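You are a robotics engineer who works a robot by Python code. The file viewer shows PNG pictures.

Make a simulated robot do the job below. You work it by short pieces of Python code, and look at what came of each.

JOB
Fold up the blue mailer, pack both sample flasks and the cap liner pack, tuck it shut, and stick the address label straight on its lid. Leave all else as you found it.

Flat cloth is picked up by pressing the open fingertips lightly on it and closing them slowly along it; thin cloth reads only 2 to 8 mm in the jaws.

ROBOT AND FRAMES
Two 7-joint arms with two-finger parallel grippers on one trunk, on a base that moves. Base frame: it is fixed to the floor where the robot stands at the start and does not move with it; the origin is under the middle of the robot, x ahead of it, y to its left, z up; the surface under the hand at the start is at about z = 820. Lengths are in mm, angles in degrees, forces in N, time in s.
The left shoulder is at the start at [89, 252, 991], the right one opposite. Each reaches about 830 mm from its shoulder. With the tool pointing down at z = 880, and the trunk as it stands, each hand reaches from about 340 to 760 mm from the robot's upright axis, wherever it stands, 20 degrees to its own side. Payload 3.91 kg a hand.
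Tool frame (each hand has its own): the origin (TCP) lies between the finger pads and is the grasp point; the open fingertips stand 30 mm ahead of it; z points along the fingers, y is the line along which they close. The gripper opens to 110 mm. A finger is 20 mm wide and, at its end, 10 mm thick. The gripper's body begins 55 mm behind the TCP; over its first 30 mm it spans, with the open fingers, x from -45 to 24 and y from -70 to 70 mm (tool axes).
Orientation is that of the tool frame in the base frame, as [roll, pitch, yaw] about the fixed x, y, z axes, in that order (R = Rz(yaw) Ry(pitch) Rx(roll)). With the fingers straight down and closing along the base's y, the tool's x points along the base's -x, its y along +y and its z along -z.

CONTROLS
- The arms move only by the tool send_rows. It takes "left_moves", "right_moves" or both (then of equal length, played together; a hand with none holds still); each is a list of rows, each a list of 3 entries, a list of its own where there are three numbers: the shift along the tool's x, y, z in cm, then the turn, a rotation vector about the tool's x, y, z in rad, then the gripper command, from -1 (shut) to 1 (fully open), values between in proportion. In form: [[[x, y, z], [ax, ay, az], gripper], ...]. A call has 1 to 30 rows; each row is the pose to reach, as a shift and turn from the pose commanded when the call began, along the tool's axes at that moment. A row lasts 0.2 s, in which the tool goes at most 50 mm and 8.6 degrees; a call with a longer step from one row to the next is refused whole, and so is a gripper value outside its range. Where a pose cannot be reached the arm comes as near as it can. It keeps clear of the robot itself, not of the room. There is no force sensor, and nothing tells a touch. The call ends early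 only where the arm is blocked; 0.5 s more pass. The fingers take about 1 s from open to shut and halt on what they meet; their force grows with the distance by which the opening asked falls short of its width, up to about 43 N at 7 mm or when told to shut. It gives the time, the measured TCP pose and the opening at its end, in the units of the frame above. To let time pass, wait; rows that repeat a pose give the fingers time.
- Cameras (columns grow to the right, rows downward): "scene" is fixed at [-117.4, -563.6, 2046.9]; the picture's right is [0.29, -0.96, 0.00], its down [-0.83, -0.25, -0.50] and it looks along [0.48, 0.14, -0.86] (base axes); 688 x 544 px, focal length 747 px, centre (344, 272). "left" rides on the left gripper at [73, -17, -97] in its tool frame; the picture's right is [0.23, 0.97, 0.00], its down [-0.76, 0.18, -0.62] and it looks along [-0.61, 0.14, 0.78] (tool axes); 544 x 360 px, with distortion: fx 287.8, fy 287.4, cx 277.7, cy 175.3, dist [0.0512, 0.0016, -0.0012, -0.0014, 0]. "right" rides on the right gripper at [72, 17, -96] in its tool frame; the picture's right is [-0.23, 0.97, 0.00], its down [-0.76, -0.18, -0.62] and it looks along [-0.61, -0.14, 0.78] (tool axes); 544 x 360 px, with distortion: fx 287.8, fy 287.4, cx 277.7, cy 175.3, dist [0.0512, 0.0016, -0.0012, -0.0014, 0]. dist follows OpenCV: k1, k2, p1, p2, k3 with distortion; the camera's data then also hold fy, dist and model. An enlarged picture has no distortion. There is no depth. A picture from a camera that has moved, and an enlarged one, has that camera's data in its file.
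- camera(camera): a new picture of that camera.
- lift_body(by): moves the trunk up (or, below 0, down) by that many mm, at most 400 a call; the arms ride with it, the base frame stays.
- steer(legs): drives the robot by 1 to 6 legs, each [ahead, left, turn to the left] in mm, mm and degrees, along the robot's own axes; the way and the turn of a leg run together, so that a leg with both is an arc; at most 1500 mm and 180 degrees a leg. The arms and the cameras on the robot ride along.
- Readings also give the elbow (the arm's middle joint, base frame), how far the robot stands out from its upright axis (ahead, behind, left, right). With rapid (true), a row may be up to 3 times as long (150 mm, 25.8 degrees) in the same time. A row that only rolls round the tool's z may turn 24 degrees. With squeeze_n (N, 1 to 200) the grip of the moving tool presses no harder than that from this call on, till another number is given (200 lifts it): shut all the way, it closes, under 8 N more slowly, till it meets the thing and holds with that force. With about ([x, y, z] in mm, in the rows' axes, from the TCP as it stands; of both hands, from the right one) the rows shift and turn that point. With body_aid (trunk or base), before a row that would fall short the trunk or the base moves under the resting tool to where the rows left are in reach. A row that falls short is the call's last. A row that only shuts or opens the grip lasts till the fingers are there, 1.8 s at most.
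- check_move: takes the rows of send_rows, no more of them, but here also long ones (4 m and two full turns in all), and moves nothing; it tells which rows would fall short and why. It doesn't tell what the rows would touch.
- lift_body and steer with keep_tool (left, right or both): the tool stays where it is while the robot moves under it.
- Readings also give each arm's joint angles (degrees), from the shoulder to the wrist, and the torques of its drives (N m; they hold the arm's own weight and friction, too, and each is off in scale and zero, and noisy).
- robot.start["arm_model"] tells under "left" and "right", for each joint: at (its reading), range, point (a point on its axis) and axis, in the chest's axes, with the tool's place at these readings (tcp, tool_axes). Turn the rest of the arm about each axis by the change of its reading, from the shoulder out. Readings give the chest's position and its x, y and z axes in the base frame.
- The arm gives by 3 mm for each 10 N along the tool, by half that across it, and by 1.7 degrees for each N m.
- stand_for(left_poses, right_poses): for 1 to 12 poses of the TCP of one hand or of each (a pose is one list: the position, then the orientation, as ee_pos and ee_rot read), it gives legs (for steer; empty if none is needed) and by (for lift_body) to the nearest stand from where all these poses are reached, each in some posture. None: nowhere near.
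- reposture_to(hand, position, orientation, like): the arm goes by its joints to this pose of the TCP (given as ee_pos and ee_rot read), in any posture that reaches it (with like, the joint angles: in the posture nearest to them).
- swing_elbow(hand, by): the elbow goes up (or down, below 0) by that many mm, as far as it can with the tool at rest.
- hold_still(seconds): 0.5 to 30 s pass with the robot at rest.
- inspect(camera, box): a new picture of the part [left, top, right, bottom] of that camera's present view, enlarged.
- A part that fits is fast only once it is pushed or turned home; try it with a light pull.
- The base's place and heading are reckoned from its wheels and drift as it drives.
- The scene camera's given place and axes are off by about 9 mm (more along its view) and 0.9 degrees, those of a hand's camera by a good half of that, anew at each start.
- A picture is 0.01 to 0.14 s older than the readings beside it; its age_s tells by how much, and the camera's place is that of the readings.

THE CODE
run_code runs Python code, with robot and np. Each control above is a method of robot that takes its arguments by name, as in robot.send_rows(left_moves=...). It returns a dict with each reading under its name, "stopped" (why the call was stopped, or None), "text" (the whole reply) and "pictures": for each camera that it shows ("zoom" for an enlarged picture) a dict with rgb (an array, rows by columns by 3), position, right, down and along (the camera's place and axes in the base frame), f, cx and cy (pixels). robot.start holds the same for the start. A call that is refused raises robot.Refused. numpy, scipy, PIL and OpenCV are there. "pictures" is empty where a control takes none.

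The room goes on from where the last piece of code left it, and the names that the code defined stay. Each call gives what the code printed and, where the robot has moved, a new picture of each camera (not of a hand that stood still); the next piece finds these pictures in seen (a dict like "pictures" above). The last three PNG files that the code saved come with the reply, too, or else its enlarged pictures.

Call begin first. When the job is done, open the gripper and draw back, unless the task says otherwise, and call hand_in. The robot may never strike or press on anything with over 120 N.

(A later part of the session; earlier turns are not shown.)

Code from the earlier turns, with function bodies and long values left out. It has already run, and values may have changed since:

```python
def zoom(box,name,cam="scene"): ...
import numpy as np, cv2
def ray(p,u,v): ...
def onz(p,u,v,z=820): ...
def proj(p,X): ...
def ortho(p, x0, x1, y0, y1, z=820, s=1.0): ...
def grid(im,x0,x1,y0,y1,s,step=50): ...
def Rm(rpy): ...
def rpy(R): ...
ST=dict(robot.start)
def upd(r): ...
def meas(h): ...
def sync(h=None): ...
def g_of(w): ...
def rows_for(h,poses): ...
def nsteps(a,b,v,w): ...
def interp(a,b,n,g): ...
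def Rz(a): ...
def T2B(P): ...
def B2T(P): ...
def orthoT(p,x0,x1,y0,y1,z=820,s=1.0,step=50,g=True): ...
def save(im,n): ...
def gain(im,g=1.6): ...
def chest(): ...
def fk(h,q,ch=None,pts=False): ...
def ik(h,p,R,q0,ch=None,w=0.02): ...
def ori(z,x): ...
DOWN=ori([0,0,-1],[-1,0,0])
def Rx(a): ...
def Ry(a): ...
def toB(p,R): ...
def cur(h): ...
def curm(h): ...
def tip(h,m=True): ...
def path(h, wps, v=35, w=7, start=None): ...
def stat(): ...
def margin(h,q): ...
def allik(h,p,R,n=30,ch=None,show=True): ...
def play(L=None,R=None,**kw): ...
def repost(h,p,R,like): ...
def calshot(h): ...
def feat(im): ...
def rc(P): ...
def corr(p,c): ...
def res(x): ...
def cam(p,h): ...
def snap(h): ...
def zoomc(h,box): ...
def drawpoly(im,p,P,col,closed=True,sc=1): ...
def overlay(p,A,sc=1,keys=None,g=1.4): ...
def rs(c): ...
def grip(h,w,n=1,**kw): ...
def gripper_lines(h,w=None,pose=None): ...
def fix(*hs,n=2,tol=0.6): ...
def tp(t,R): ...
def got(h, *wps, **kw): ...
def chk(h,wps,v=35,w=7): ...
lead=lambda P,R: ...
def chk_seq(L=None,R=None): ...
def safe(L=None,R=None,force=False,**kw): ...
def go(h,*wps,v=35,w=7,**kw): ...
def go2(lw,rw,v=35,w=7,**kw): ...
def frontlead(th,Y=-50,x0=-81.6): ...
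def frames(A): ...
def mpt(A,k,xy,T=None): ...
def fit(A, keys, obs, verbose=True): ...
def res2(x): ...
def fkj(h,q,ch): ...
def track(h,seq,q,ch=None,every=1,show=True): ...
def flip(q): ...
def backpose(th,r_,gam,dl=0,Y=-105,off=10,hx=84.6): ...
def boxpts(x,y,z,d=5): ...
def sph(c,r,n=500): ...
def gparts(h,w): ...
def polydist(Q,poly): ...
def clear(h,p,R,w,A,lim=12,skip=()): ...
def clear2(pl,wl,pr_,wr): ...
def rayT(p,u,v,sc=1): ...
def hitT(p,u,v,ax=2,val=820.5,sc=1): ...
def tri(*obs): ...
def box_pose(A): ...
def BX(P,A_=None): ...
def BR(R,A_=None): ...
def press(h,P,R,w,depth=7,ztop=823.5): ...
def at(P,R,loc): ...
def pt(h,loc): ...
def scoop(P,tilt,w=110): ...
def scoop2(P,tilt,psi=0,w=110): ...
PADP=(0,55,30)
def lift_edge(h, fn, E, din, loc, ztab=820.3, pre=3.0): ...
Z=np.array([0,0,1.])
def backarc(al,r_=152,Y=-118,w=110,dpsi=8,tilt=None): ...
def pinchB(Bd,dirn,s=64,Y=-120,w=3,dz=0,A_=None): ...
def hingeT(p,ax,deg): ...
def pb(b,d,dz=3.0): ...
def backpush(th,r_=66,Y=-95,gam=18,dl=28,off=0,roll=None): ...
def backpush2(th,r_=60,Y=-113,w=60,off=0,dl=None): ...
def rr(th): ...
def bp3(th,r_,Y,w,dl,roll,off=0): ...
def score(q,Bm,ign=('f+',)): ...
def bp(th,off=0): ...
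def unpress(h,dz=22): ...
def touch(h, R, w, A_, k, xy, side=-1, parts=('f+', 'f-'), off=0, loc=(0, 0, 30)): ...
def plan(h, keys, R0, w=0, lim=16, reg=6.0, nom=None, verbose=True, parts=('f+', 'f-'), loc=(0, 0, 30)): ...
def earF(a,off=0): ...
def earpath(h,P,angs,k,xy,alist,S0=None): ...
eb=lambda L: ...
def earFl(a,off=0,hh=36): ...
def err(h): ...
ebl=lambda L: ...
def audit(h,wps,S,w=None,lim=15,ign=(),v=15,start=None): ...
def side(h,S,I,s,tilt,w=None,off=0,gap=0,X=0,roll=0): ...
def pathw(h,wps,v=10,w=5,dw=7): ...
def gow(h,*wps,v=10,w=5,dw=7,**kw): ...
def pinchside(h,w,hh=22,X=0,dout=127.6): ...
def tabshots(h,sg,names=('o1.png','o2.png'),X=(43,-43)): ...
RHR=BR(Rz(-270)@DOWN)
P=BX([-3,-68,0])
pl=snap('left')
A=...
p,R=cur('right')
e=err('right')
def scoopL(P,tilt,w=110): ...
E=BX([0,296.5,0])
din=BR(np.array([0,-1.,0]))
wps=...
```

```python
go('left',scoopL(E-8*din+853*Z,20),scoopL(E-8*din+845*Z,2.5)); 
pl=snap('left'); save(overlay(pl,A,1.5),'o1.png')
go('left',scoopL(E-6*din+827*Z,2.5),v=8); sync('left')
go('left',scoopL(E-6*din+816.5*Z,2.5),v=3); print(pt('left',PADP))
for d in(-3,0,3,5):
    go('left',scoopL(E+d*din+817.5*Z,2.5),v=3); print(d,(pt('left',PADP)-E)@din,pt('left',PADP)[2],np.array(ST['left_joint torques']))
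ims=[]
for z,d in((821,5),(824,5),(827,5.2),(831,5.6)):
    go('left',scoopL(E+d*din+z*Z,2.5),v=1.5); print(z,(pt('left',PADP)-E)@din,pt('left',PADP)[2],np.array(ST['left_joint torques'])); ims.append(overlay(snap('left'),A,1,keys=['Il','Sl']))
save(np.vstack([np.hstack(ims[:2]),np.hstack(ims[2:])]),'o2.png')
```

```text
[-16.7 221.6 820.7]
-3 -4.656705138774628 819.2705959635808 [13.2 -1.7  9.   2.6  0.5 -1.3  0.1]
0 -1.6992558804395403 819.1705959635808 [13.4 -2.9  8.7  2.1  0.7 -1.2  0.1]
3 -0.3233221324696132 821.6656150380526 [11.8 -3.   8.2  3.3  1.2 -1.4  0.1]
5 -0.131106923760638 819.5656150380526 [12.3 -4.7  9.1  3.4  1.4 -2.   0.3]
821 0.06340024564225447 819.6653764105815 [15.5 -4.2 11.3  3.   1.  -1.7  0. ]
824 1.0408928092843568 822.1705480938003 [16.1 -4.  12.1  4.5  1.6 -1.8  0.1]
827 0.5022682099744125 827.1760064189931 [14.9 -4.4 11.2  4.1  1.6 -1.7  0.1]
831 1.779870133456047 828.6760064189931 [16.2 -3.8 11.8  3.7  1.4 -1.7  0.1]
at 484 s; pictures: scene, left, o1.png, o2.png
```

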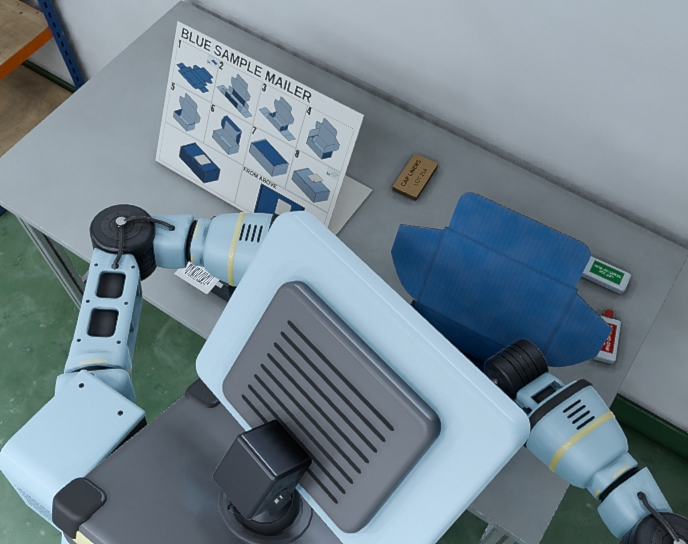

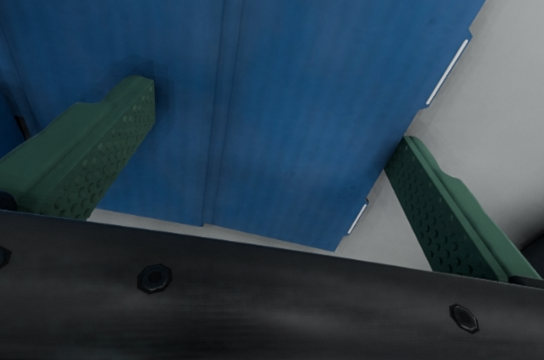

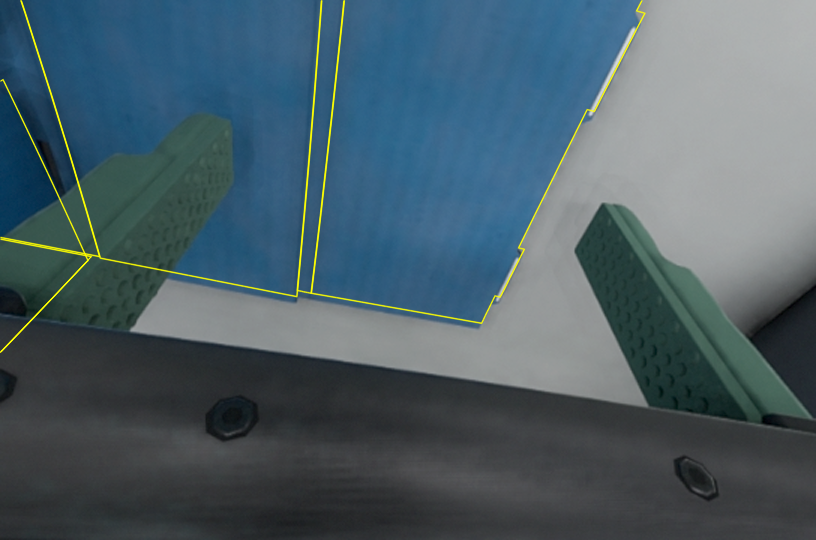

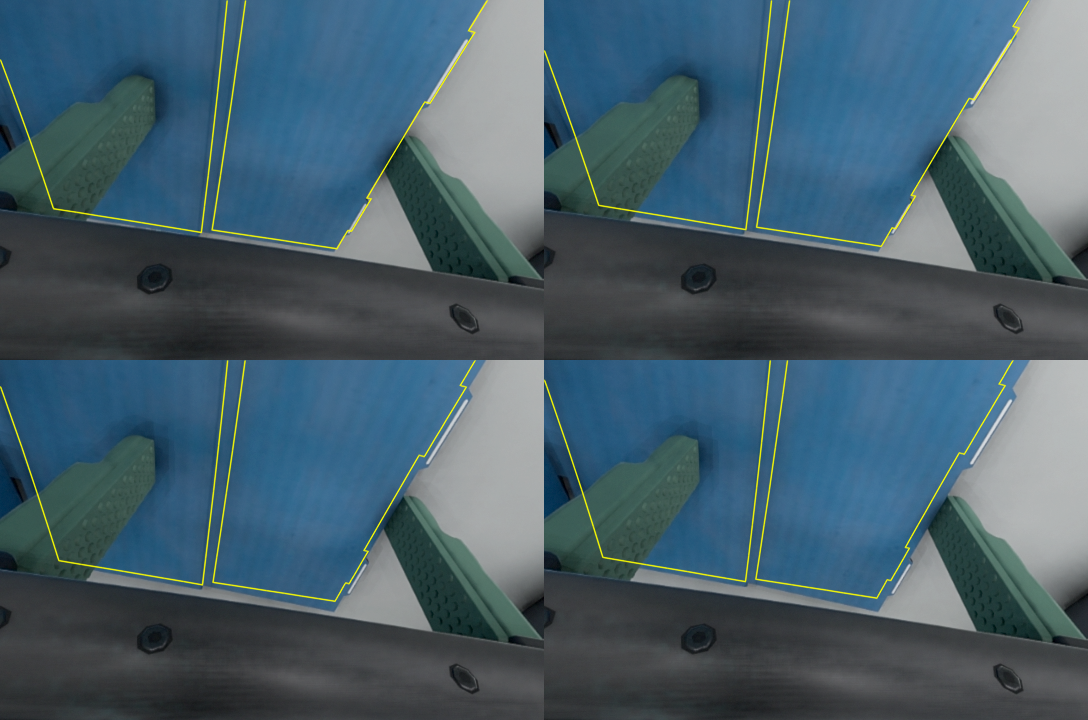

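```python
ims=[]
for grp in([(835,6.3,4),(839,7.3,7)],[(843,8.4,12),(847,9.8,18)],[(851,11.3,25),(854,12.6,32)],[(857,14,38),(859,15,45)]):
    go('left',*[scoopL(E+d*din+z*Z,t) for z,d,t in grp],v=3,w=2.5); print(grp[-1],(pt('left',PADP)-E)@din,pt('left',PADP)[2],np.array(ST['left_joint torques'])); ims.append(overlay(snap('left'),A,1,keys=['Il','Sl']))
save(np.vstack([np.hstack(ims[:2]),np.hstack(ims[2:])]),'o2.png')
```

```text
(839, 7.3, 7) 3.2226412984216 838.2053259631863 [14.7 -4.5 11.7  4.   1.8 -2.1  0.1]
(847, 9.8, 18) 4.203092049482641 845.6075844713398 [14.2 -3.4 10.8  3.8  1.8 -1.8  0. ]
(854, 12.6, 32) 7.1586745459796 854.8689276660233 [12.9 -3.1  9.8  5.4  2.6 -1.5  0.2]
(859, 15, 45) 9.540412298619003 858.4465869768492 [12.7 -2.4  9.8  4.2  2.1 -1.3  0.1]
at 491 s; pictures: scene, left, o2.png
```

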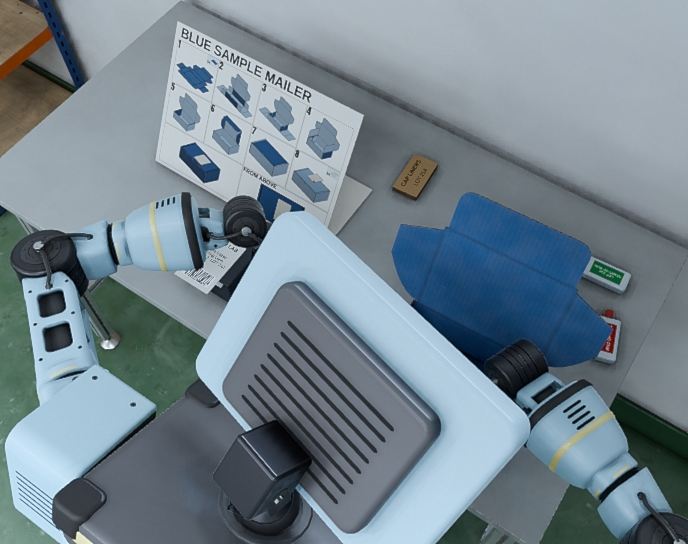

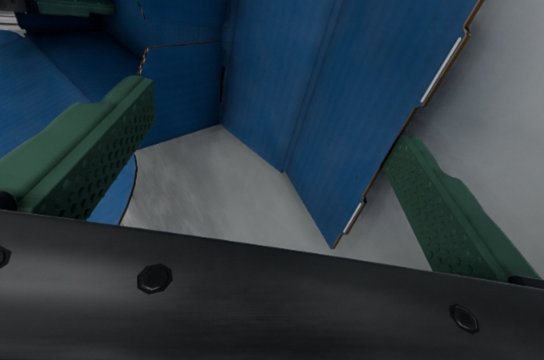

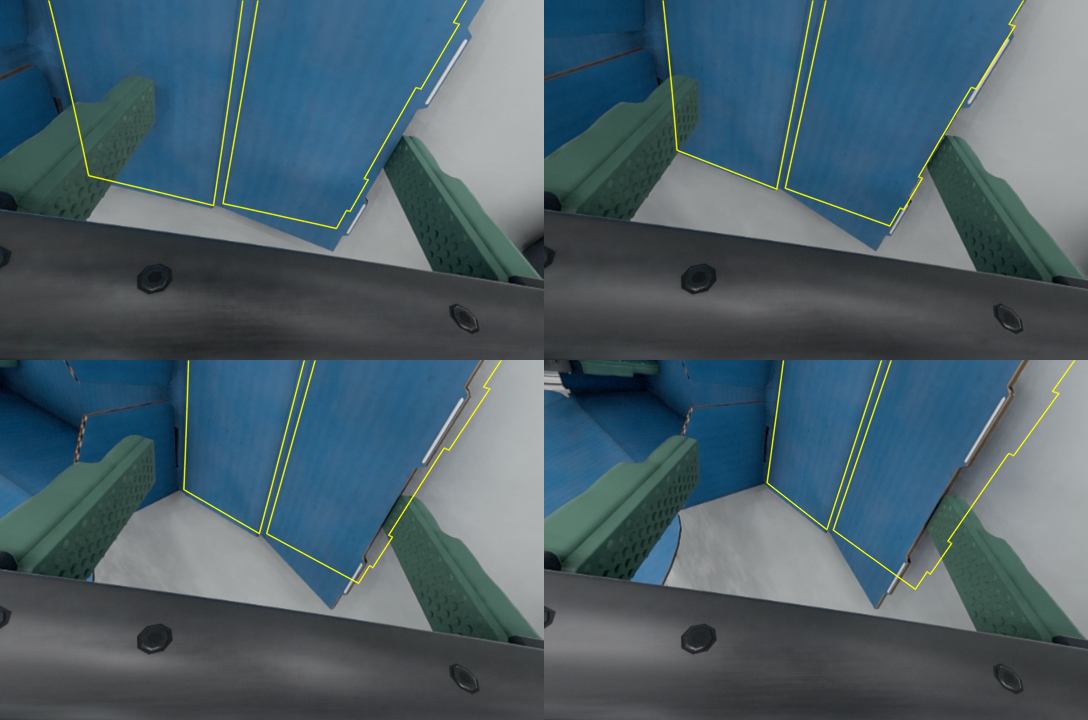

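```python
def sideo(S,I,s,tilt,off=0):
    St=dict(A,Sl=S,Il=I); R=BR(Rx(-tilt)@DOWN)
    return (touch('left',R,110,St,'Il',(0,215.3+s),off=off,parts=('f+',),loc=PADP),R,110),St
K=[(12,12,66,56),(25,22,60,58),(45,38,57,58),(65,40,55,58),(82,40,55,58)]
W=[sideo(*k) for k in K]
first=scoopL(E+19*din+859*Z,56)
for q,St in W: print(q[0]+q[1]@np.array(PADP),clear('left',q[0],q[1],110,St,25),clear2(q,110,curm('right'),90))
print(audit('left',[first]+[q for q,_ in W],A,lim=30,ign=('f+','f-')))
go('left',first,v=4,w=3); go('left',*[q for q,_ in W],v=10)
save(overlay(snap('left'),W[-1][1],1.5),'o1.png')
go('left',W[3][0],W[2][0],sideo(33,10,62,58)[0],sideo(22,0,66,58)[0],v=12)
pl=snap('left'); save(overlay(pl,dict(A,Sl=30,Il=0),1.5),'o2.png')
```

```text
[-14.3 193.5 864.5] {'f+:Il': 0} 252
[-13.  166.9 904. ] {'f+:Il': 0} 221
[-10.5 114.6 943.5] {'f+:Il': 0} 166
[ -8.2  67.5 958. ] {'f+:Il': 0} 120
[ -6.2  26.9 959. ] {'f+:Il': 0} 79
{'body:disp': 27}
at 502 s; pictures: scene, left, o1.png, o2.png
```

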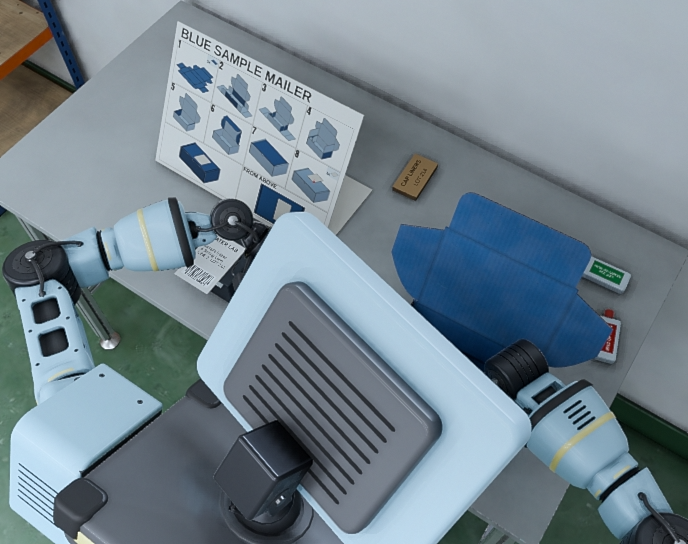

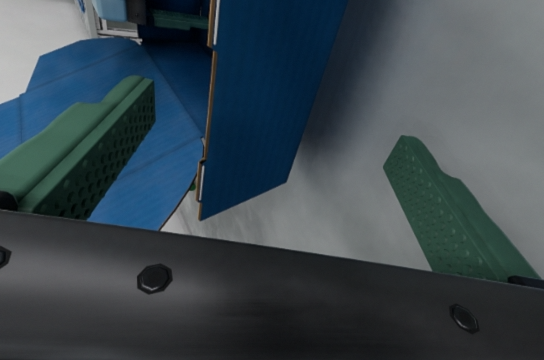

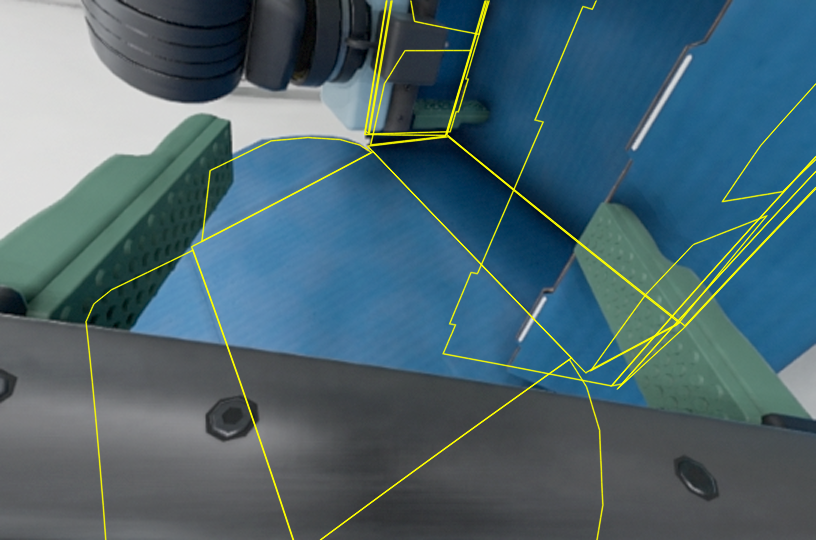

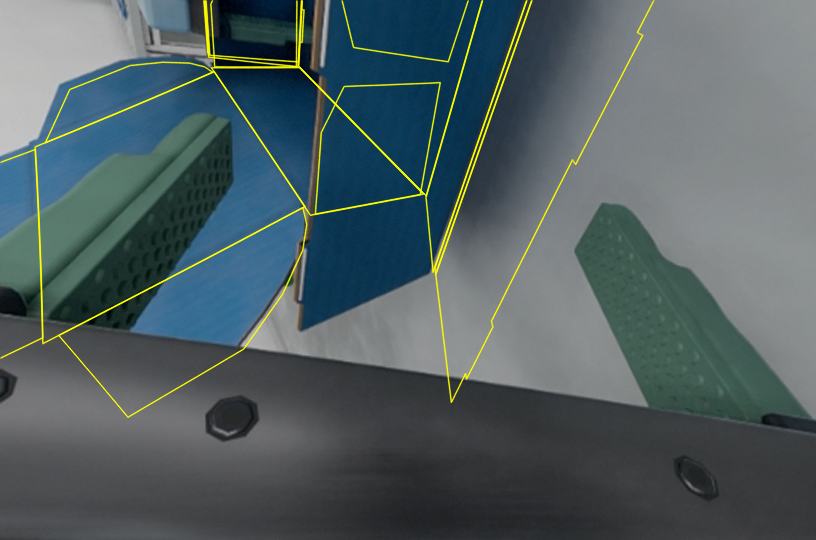

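```python
A=fit(dict(A,Sl=30,Il=45),['Sl','Il'],[(pl,1.5,[(301,330,'Il',(75.5,296.5)),(432,273,'Sl',(82.5,209))])])
p,R=cur('left'); b1=(p-55*R[:,2],R,110); print(audit('left',[b1],A,lim=30))
def sideL(S,I,s,tilt,w=None,off=0,gap=0): return side('left',S,I,s,tilt,w,off,gap)
q0,_=sideL(A['Sl'],A['Il'],50,45,0,off=25); print(q0[0],clear('left',q0[0],q0[1],0,A,30))
ap=[(b1[0]+[0,0,15],BR(Rx(-45)@DOWN),110),(b1[0]+[0,0,15],BR(Rx(-45)@DOWN),0)]
print(audit('left',[b1]+ap+[q0],A,lim=30))
```

```text
{'Sl': 30.0, 'Il': 47.1} res [-0.4  0.3  0.6 -1.1]
{'f-:Il': 28}
[-13.9 185.9 927.7] {'f-:Il': 25}
{'f-:Il': 25}
at 502 s; pictures: none, as the robot has not moved
```

```python
def side2(h,S,I,s,tilt,w=None,off=0,gap=0):
    if w is not None: return side(h,S,I,s,tilt,w,off)
    sg=-1 if h=='right' else 1; n='r' if h=='right' else 'l'; ww=60
    for it in range(5):
        (p,R,_),St=side(h,S,I,s,tilt,ww,off); T=frames(St)['S'+n]
        o=p+R@np.array([0,sg*ww/2,30]); d=-(o-T[:3,3])@T[:3,2]-1.5; k=-(R[:,1]*sg)@T[:3,2]
        ww=float(np.clip(ww+(gap+1-d)/k,8,108))
    return side(h,S,I,s,tilt,ww,off)
KL=[(30,47,35,55,0,20),(30,47,35,55,0),(45,60,35,55,0),(62,65,40,60,0),(62,68,50,62,None,0,6),(75,70,55,49,None,0,3),(90,72,55,33,None,0,1.5),(90,90,55,22,None,0,1.5),(90,115,57,10,None,0,1),(90,140,60,0,None,0,0),(90,158,62,0,None)]
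WL=[side2('left',*k) for k in KL]
for k,(q,St) in zip(KL,WL): print(k[:2],'w%.0f'%q[2],q[0],clear('left',q[0],q[1],q[2],St,14),clear2(q,q[2],curm('right'),90))
au=audit('left',[b1]+ap+[WL[0][0]],A,lim=30); print(au); print(chk_seq(L=path('left',[b1]+ap+[q for q,_ in WL])))
```

```text
(30, 47) w0 [-13.6 179.9 909.4] {} 276
(30, 47) w0 [-12.7 160.4 913.9] {'f+:Il': 7, 'f-:Il': 0} 256
(45, 60) w0 [-11.1 127.  933.6] {'f+:Il': 3, 'f-:Il': 0} 223
(62, 65) w0 [ -9.3  91.3 945.8] {'f+:Il': 0, 'f-:Il': 1} 186
(62, 68) w62 [ -9.6  97.4 923.3] {'f+:Sl': 7, 'f+:Ml': 12, 'f-:Il': 0} 178
(75, 70) w65 [ -8.3  69.2 933.3] {'f+:Sl': 4, 'f+:Ml': 11, 'f-:Il': 0} 144
(90, 72) w64 [ -6.8  38.  935.6] {'f+:EFl': 10, 'f+:EBl': 8, 'f+:Sl': 3, 'f+:Ml': 9, 'f-:Il': 0} 112
(90, 90) w64 [ -6.4  29.9 928.2] {'f+:EFl': 10, 'f+:EBl': 7, 'f+:Sl': 2, 'f+:Ml': 9, 'f-:Il': 0} 106
(90, 115) w61 [ -6.1  23.1 911.9] {'f+:EFl': 10, 'f+:EBl': 7, 'f+:Sl': 2, 'f+:Ml': 7, 'f+:Il': 14, 'f-:Il': 0} 88
(90, 140) w48 [ -6.1  22.9 894.4] {'f+:EFl': 9, 'f+:EBl': 6, 'f+:Sl': 1, 'f+:Ml': 2, 'f+:Il': 8, 'f-:Il': 0} 74
(90, 158) w34 [ -6.4  30.  881.1] {'f+:EFl': 9, 'f+:EBl': 6, 'f+:Sl': 1, 'f+:Ml': 1, 'f+:Il': 8, 'f-:Il': 0} 85
{'f-:Il': 20, 'f+:Il': 28, 'body:disp': 25}
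every row is in reach
at 502 s; pictures: scene
```

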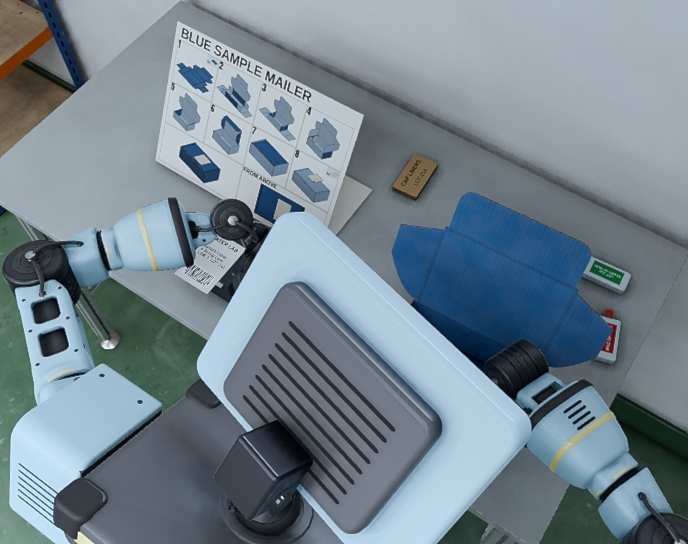

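```python
go('left',b1,ap[0],v=20); grip('left',0,4,squeeze_n=20); sync('left')
go('left',WL[0][0],v=20); sync('left'); go('left',*[q for q,_ in WL[1:4]],v=10)
save(overlay(snap('left'),WL[3][1],1.5,keys=['Sl','Il']),'o1.png')
gow('left',WL[4][0]); gow('left',WL[5][0],WL[6][0]); stat()
save(overlay(snap('left'),WL[6][1],1.5,keys=['Sl','Il']),'o2.png')
gow('left',WL[7][0]); save(overlay(snap('left'),WL[7][1],1.5,keys=['Sl','Il']),'o3.png')
```

```text
left tcp [ -6.5  45.9 946.2] tip [ -5.3  30.4 920.5] err [ 0.3  7.9 10.6] aerr [ 1.8 -0.5  0.6] w 63.9 q [ 111.3   39.   -85.3  106.2  -83.6   62.7 -112.5]
right tcp [  -2.3 -171.3  853.9] tip [  -2.2 -171.5  823.9] err [ 0.2 -1.6 11.4] aerr [-0.3 -0.2 -0.4] w 89.7 q [107.6  34.5 -91.4 100.7 -99.5  84.8 155. ]
at 518 s; pictures: scene, left, o1.png, o2.png, o3.png
```

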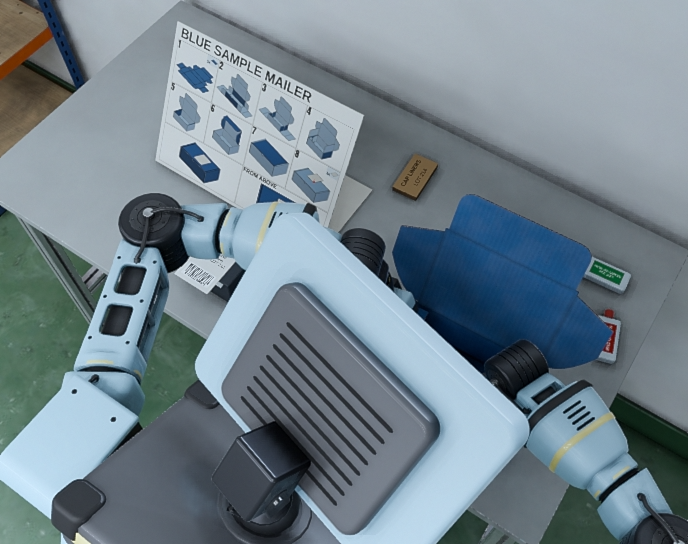

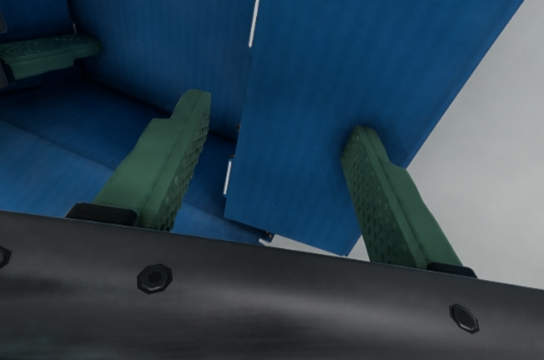

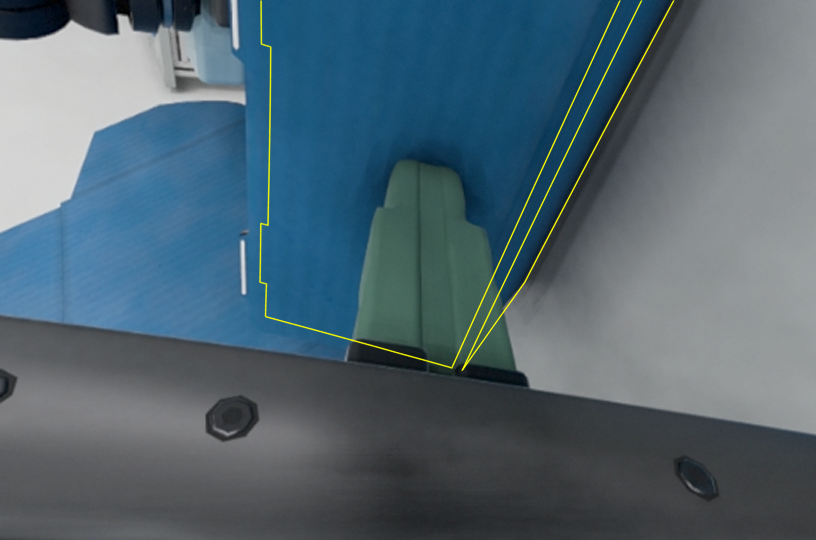

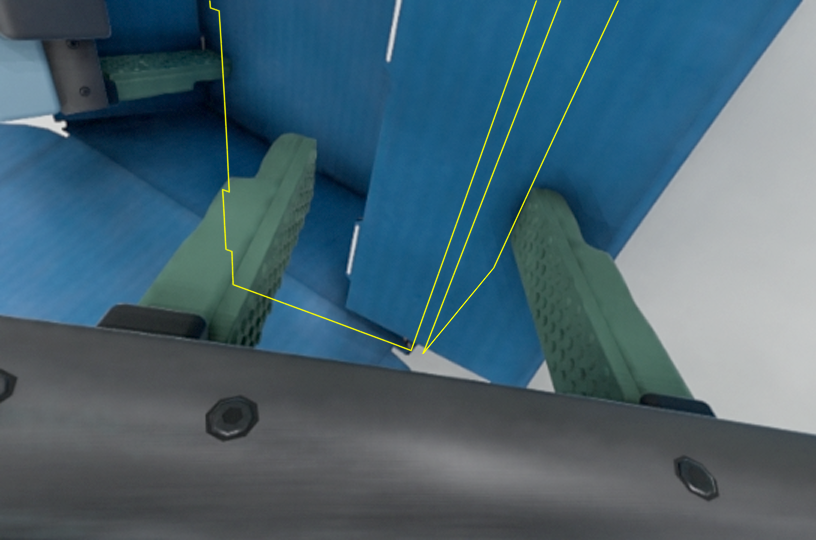

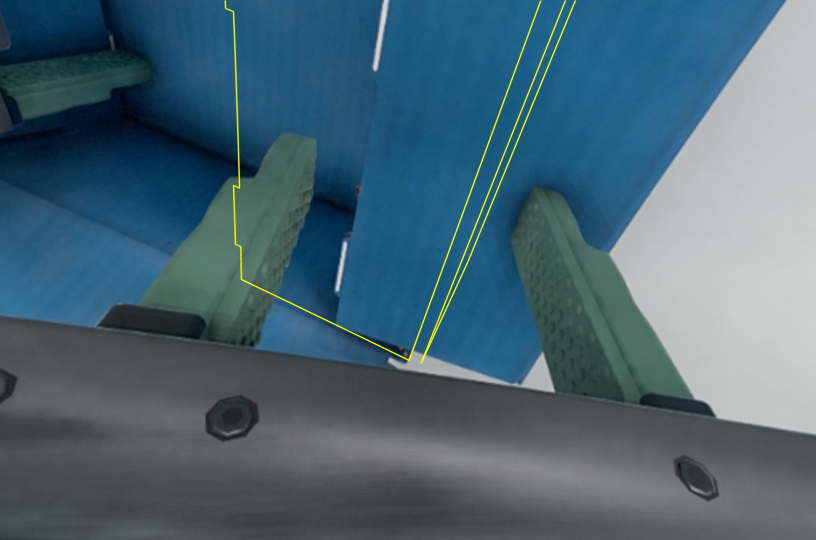

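```python
print(err('left'),np.array(ST['left_joint torques']))
p,R=cur('left'); go('left',(p+[0,10,25],R),v=6); sync('left'); p,R=cur('left'); go('left',(p+[0,30,70],R),v=12)
go('left',([-60,110,1010],BR(DOWN),110))
pl=snap('left'); save(overlay(pl,dict(A,Sl=35,Il=80),2),'o1.png')
```

```text
[ 1.   6.6 12.4] [ 5.1 -5.4  0.9  1.5  0.5 -1.8 -0.2]
at 522 s; pictures: scene, left, o1.png
```

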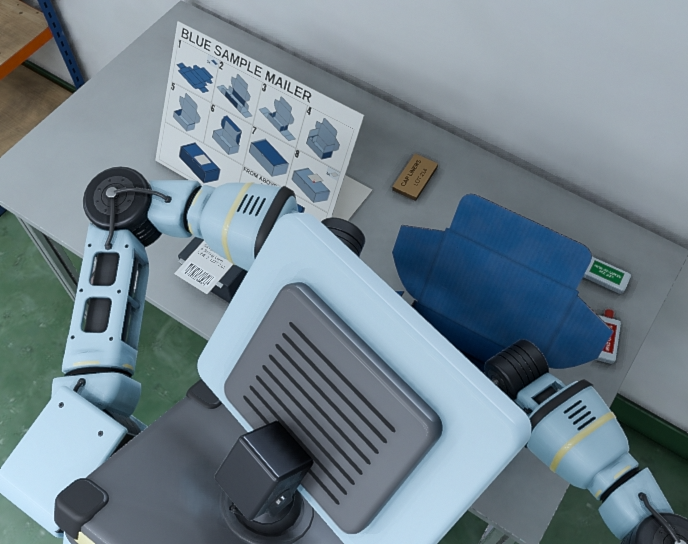

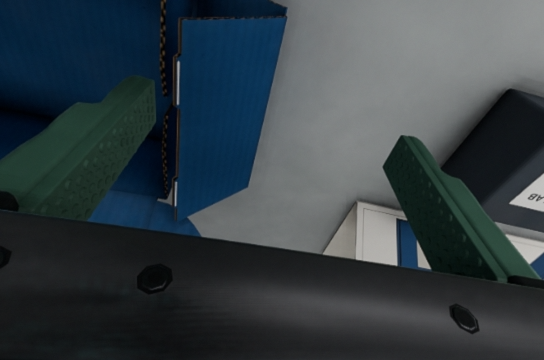

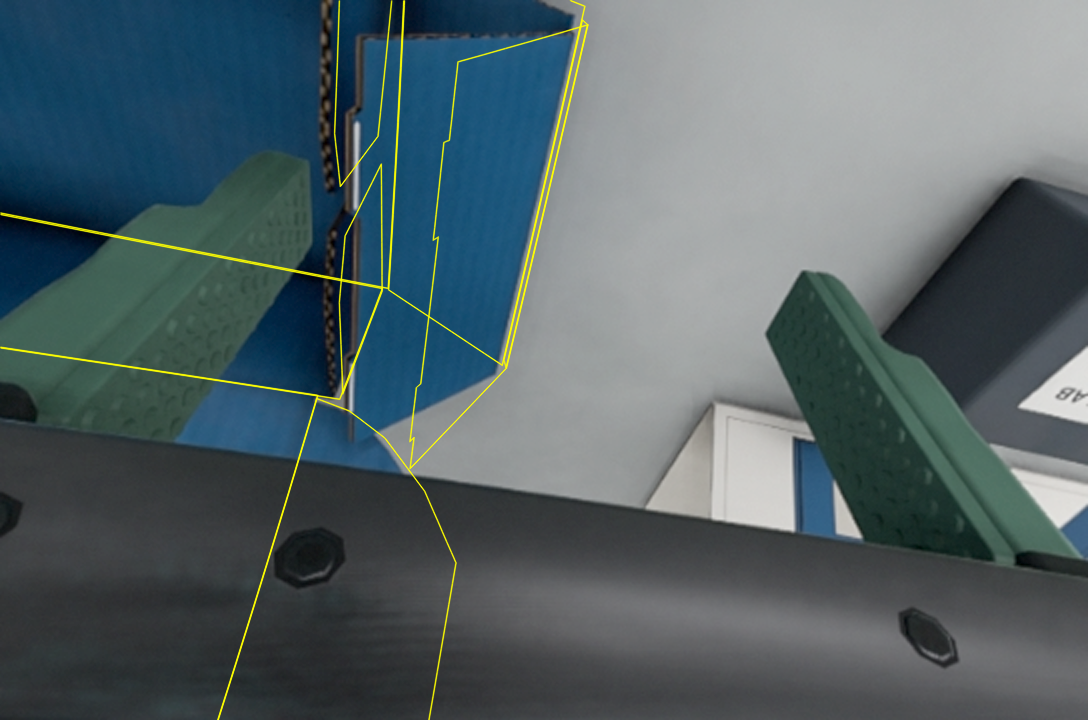

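```python
A=fit(dict(A,Sl=36,Il=100),['x','y','Sl','Il','EFl','EBl'],[(pl,2,[(360,37,'Il',(-75.5,296.5)),(352,440,'Il',(75.5,296.5)),(573,15,'Sl',(-82.5,209)),(497,373,'Sl',(82.5,209)),(330,190,'EFl',(-146,199)),(334,229,'EBl',(146,199)),(334,395,'EBl',(162,122.5))])])
def outer(S,tilt,w,r_=64,off=0):
    St=dict(A,Sl=S); R=BR(Rx(-tilt)@DOWN)
    return (touch('left',R,w,St,'Sl',(0,125.6+r_),off=off,parts=('f+',),loc=(0,w/2,30)),R,w),St
S0_=A['Sl']
KO=[(S0_,50,110,62,10),(S0_,50,110,62),(50,43,110,62),(65,33,105,62),(78,24,95,63),(89,17,80,64),(89.5,15,64,64)]
WO=[outer(*k) for k in KO]
for k,(q,St) in zip(KO,WO): print(k[:3],q[0],clear('left',q[0],q[1],q[2],St,20),clear2(q,q[2],curm('right'),90))
q0=WO[0][0]; ap=[(q0[0]-70*q0[1][:,2]+[0,0,15],q0[1],110),q0]; print(audit('left',ap,A,lim=25))
```

```text
{'x': 1.6, 'y': -83.6, 'Sl': 36.4, 'Il': 95.7, 'EFl': 94.5, 'EBl': 93.2} res [ 0.4 -3.2  0.7  1.6 -0.2 -2.4 -2.9 -3.7  0.  -0.  -1.6  9.8  3.1  1.5]
(36.38547489145325, 50, 110) [ -6.6  87.2 910.1] {'f+:Sl': 10, 'f+:Ml': 10, 'f+:Il': 15, 'f-:Il': 11} 148
(36.38547489145325, 50, 110) [ -6.3  81.2 918.1] {'f+:Sl': 0, 'f+:Ml': 0, 'f+:Il': 5} 143
(50, 43, 110) [ -5.4  63.4 928.2] {'f+:Sl': 0, 'f+:Ml': 1, 'f+:Il': 7} 121
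(65, 33, 105) [ -4.4  42.1 931.6] {'f+:Sl': 0, 'f+:Ml': 3, 'f+:Il': 9, 'f-:Il': 14} 99
(78, 24, 95) [ -3.6  25.7 930.4] {'f+:Sl': 0, 'f+:Ml': 4, 'f+:Il': 10, 'f-:Il': 5} 87
(89, 17, 80) [ -3.1  15.5 926.8] {'f+:EFl': 10, 'f+:EBl': 9, 'f+:Sl': 0, 'f+:Ml': 6, 'f+:Il': 12, 'f-:Il': 3} 85
(89.5, 15, 64) [ -3.4  21.3 923.7] {'f+:EFl': 9, 'f+:EBl': 8, 'f+:Sl': 0, 'f+:Ml': 5, 'f+:Il': 11, 'f-:Il': -1} 91
{'f+:Sl': 7, 'f+:Ml': 7, 'f+:Il': 11, 'f-:Il': 11, 'f+:table': 20}
at 522 s; pictures: none, as the robot has not moved
```

```python
def steps(h,wps,tol=6,**kw):
    for i,q in enumerate(wps):
        gow(h,q,**kw); e=err(h); print(i,'err',e,'w',ST[h+'_grip_width'])
        if np.linalg.norm(e)>tol: print('ABORT'); return False
    return True
go('left',ap[0]); sync('left'); go('left',ap[1],v=15); fix('left',n=1)
save(overlay(snap('left'),A,1.5,keys=['Sl','Il']),'o1.png')
if steps('left',[q for q,_ in WO[1:4]]):
    save(overlay(snap('left'),WO[3][1],1.5,keys=['Sl','Il']),'o2.png')
    steps('left',[q for q,_ in WO[4:]])
save(overlay(snap('left'),dict(WO[-1][1],Il=100),1.5,keys=['Sl','Il']),'o3.png')
```

```text
0 err [ 2.   0.6 -0.4] w 109.6
1 err [ 2.2 -1.   1.1] w 109.8
2 err [0.8 2.5 1.3] w 104.9
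0 err [ 1.3 -0.3 -0.7] w 95.2
1 err [1.7 0.6 0.2] w 80.2
2 err [ 0.  -0.7 -0.5] w 63.9
at 533 s; pictures: scene, left, o1.png, o2.png, o3.png
```

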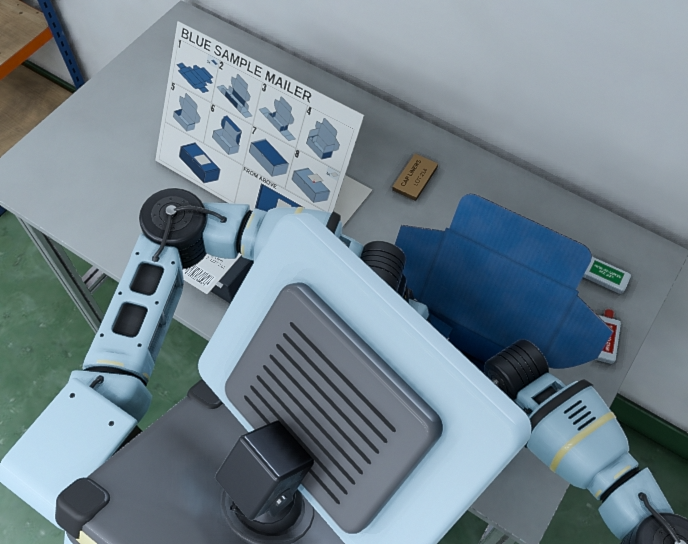

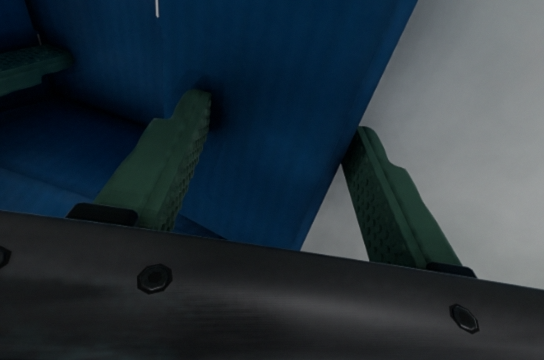

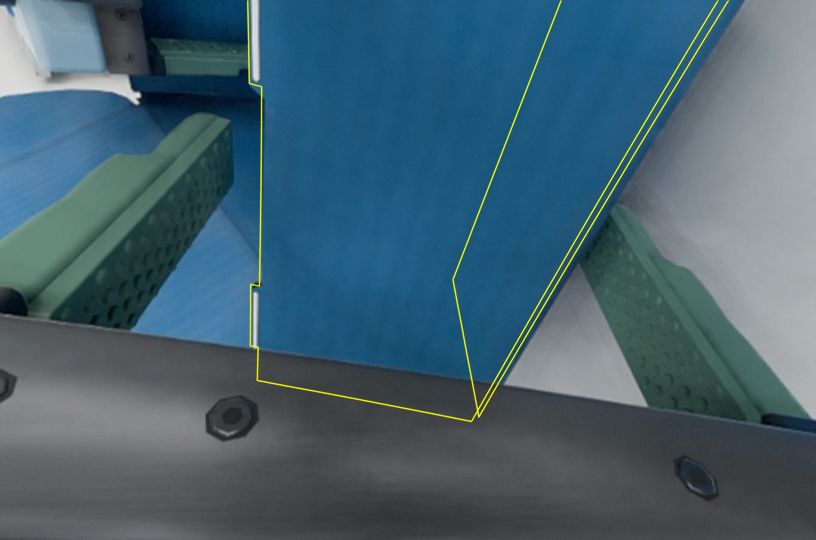

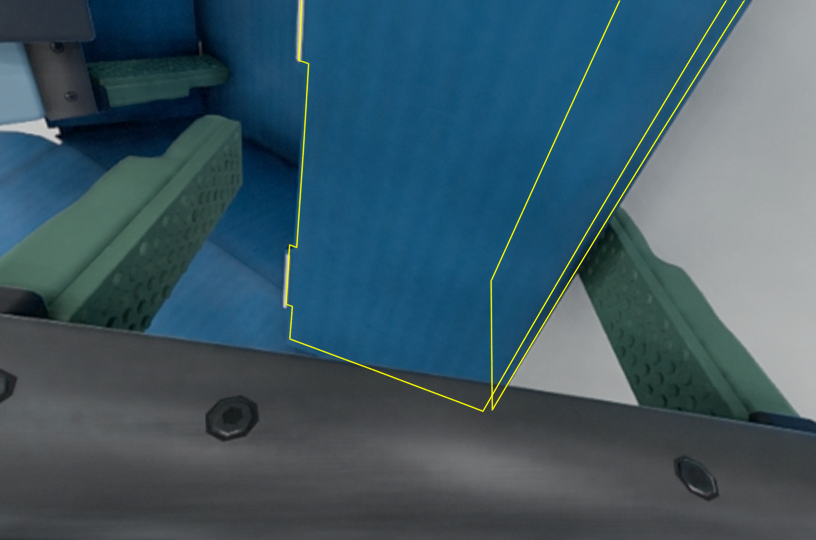

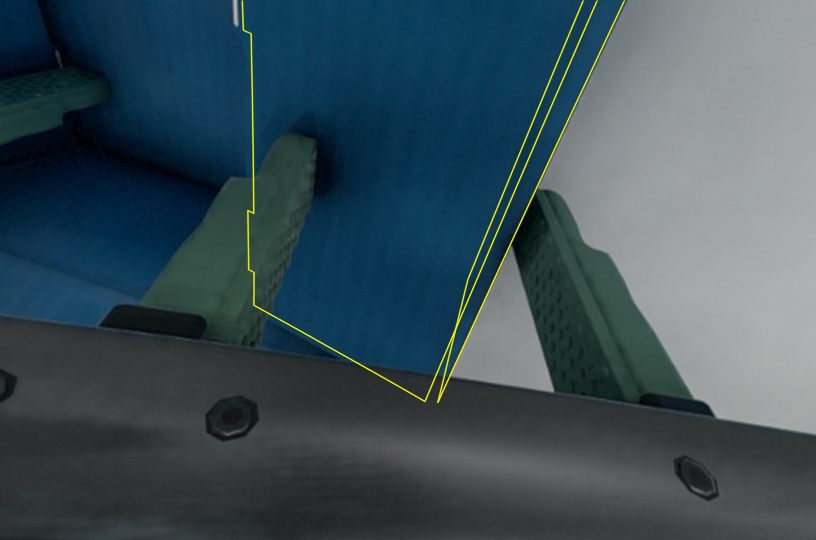

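```python
KL2=[(90,115,57,10,None,0,0.5),(90,128,58,5,None,0,0),(90,140,60,0,None,0,0),(90,158,60,0,None)]
WL2=[side2('left',*k) for k in KL2]
ok=steps('left',[q for q,_ in WL2],v=6,dw=5)
save(overlay(snap('left'),WL2[-1][1],1.5,keys=['Sl','Il'],g=2),'o1.png')
def pinch2(h,w,hh,tilt,dout=127.6,wc=None):
    sg=-1 if h=='right' else 1; R=BR(Rx(-sg*tilt)@DOWN); return (tp(BX([0,sg*(dout-max(w,10)/2),822.5+hh]),R),R,w if wc is None else wc)
if ok:
    hh=tip('left')[2]-822.5; print('h',hh)
    for w_,dh,t in((27,0,0),(22,1,1.5),(17,2.5,4),(13,3,4)):
        gow('left',pinch2('left',w_,hh+dh,t,wc=w_-3),v=3,dw=4); grip('left',w_-3,2); print(w_,ST['left_grip_width'],err('left'),np.array(ST['left_joint torques']))
    save(overlay(snap('left'),A,1.5,keys=[],g=2),'o2.png')
```

```text
0 err [ 0.6 -1.1  1.4] w 60.7
1 err [ 1.4 -1.1  1.1] w 54.6
2 err [ 0.9 -0.8  1.3] w 48.1
3 err [1.3 0.8 2.2] w 33.2
h 32.60118799893644
27 23.8 [ 0.6  2.1 -1.1] [19.6 -1.4 11.5 -0.6 -0.4 -0.3  0.1]
22 19.4 [ 1.9  1.7 -0.5] [17.7 -0.8 11.   0.   0.1 -0.3 -0. ]
17 15.3 [ 1.5  0.7 -1.6] [18.2 -1.6 11.2  0.1 -0.1 -0.7  0.1]
13 12.4 [ 1.5 -0.4 -0.2] [19.2 -0.8 11.2 -0.3 -0.1  0.   0.1]
at 543 s; pictures: scene, left, o1.png, o2.png
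```

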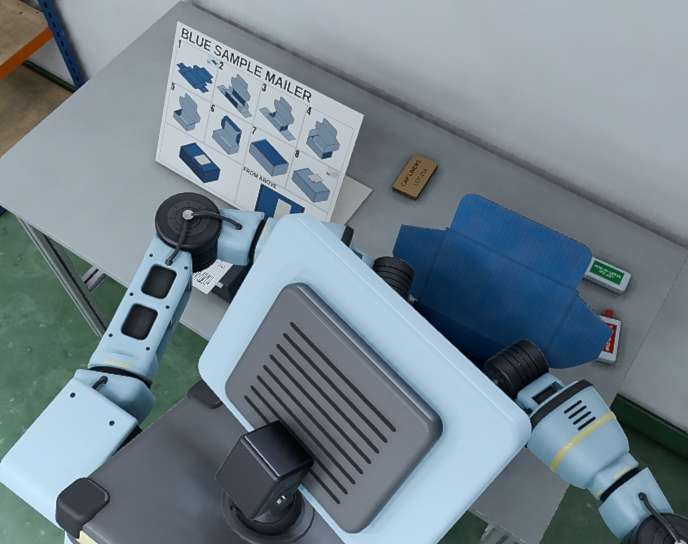

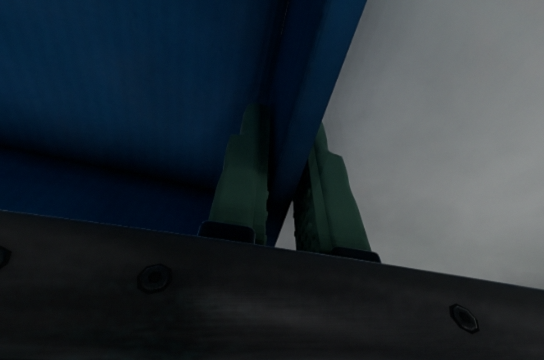

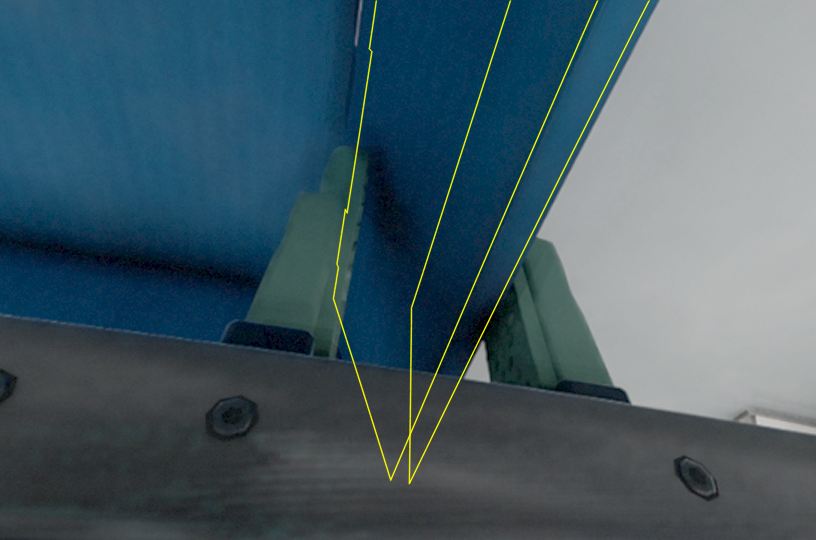

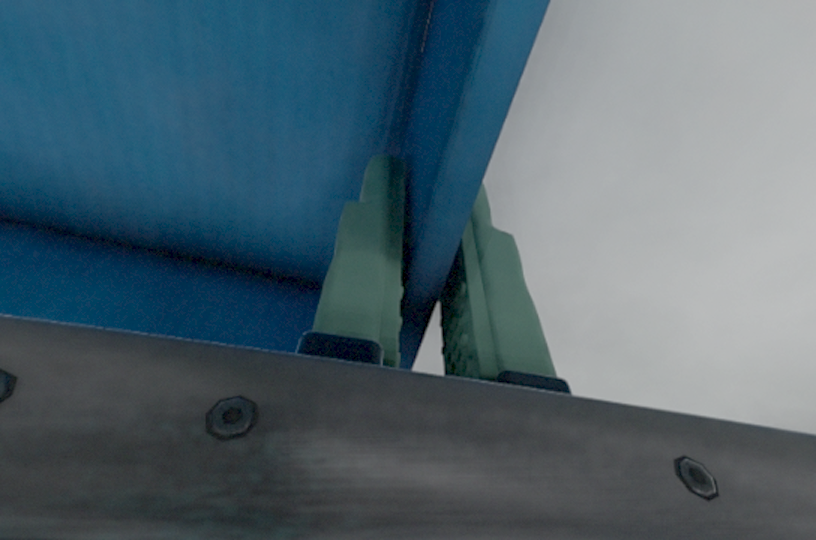

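```python
for t in(2,0):
    q=pinch2('left',10,hh+2,t,wc=0); go('left',q,v=2,w=1.5,squeeze_n=32); grip('left',0,3); print(t,ST['left_grip_width'],err('left'))
q=pinch2('left',10,hh-2,0,wc=0); go('left',q,v=2); print(ST['left_grip_width'],err('left'))
q=pinch2('left',10,hh,0,wc=0); go('left',q,v=2)
grip('left',18,3,squeeze_n=20); grip('left',40,3); upd(robot.hold_still(seconds=1))
A.update(Sl=88,Il=180)
save(overlay(snap('left'),A,1.5,keys=['Sl','Il'],g=2),'o1.png')
p,R=cur('left'); go('left',(p+[0,0,80],R),v=15); go('left',(p+[0,120,130],R))
unpress('right',30); p,R=cur('right'); go('right',(p+[0,15,85],R)); go('right',(BX([0,-5,960]),BR(Rx(10)@Rz(-280)@DOWN),110)); stat()
save(tabshots('right',1),'o2.png')
```

```text
2 9.5 [ 1.2  0.3 -0.2]
0 8.8 [-0.2  2.   0.7]
8.8 [0.8 0.7 3.3]
left tcp [  -5.2  158.5 1013.6] tip [ -5.  158.6 983.6] err [-1.  -0.3 -1.5] aerr [ 0.2 -0.5 -0.2] w 39.9 q [ 132.    40.3  -95.8  104.1  -79.    90.9 -114.1]
right tcp [  3.5 -87.3 959.4] tip [  3.2 -82.3 929.8] err [ 1.6  1.3 -0.6] aerr [-0.3  0.1 -0.3] w 109.8 q [114.1  26.4 -82.6  97.4 -88.6  87.3 168.6]
at 557 s; pictures: scene, right, left, o1.png, o2.png
```

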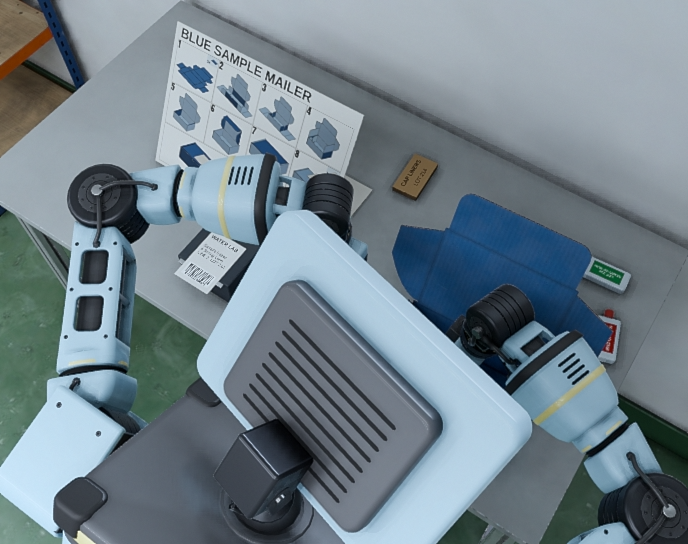

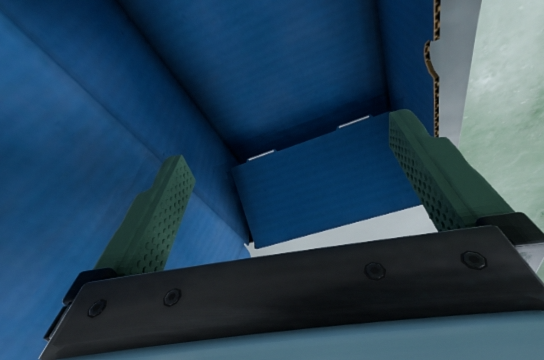

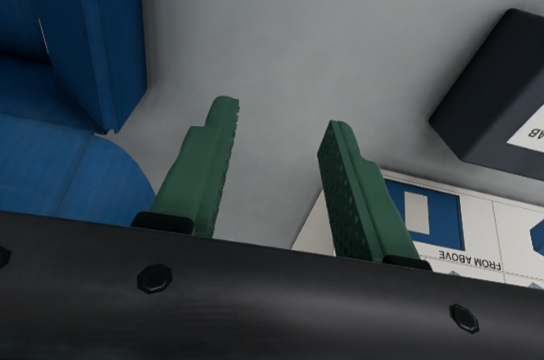

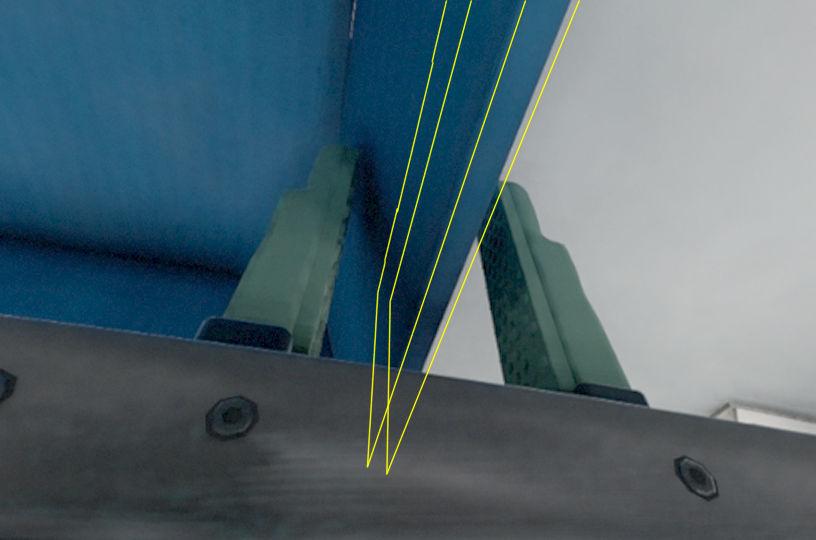

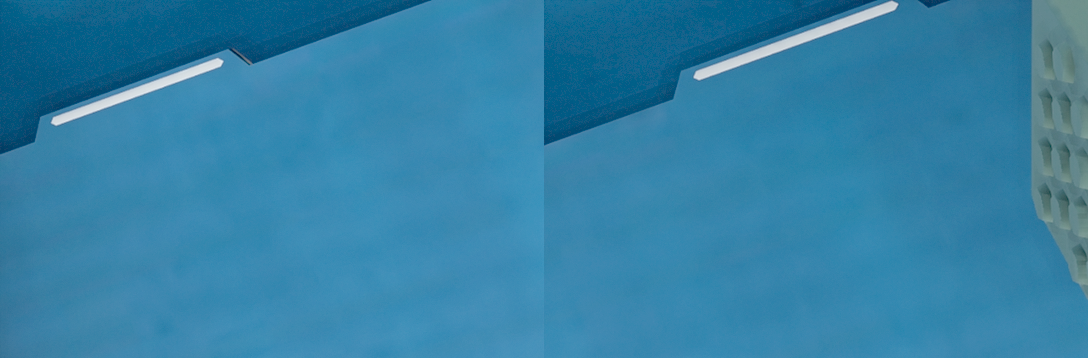

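```python
pr=snap('right'); pl=snap('left')
save(overlay(pr,dict(A,Sl=85,Il=155),2,keys=['Sl','Il','bot'],g=1.8),'o1.png')
pzz=zoomc('left',[0,0,210,150]); save(overlay(pzz,dict(A,Sl=85,Il=155),2,keys=[],g=1.8),'o2.png')
```

```text
at 557 s; pictures: o1.png, o2.png
```

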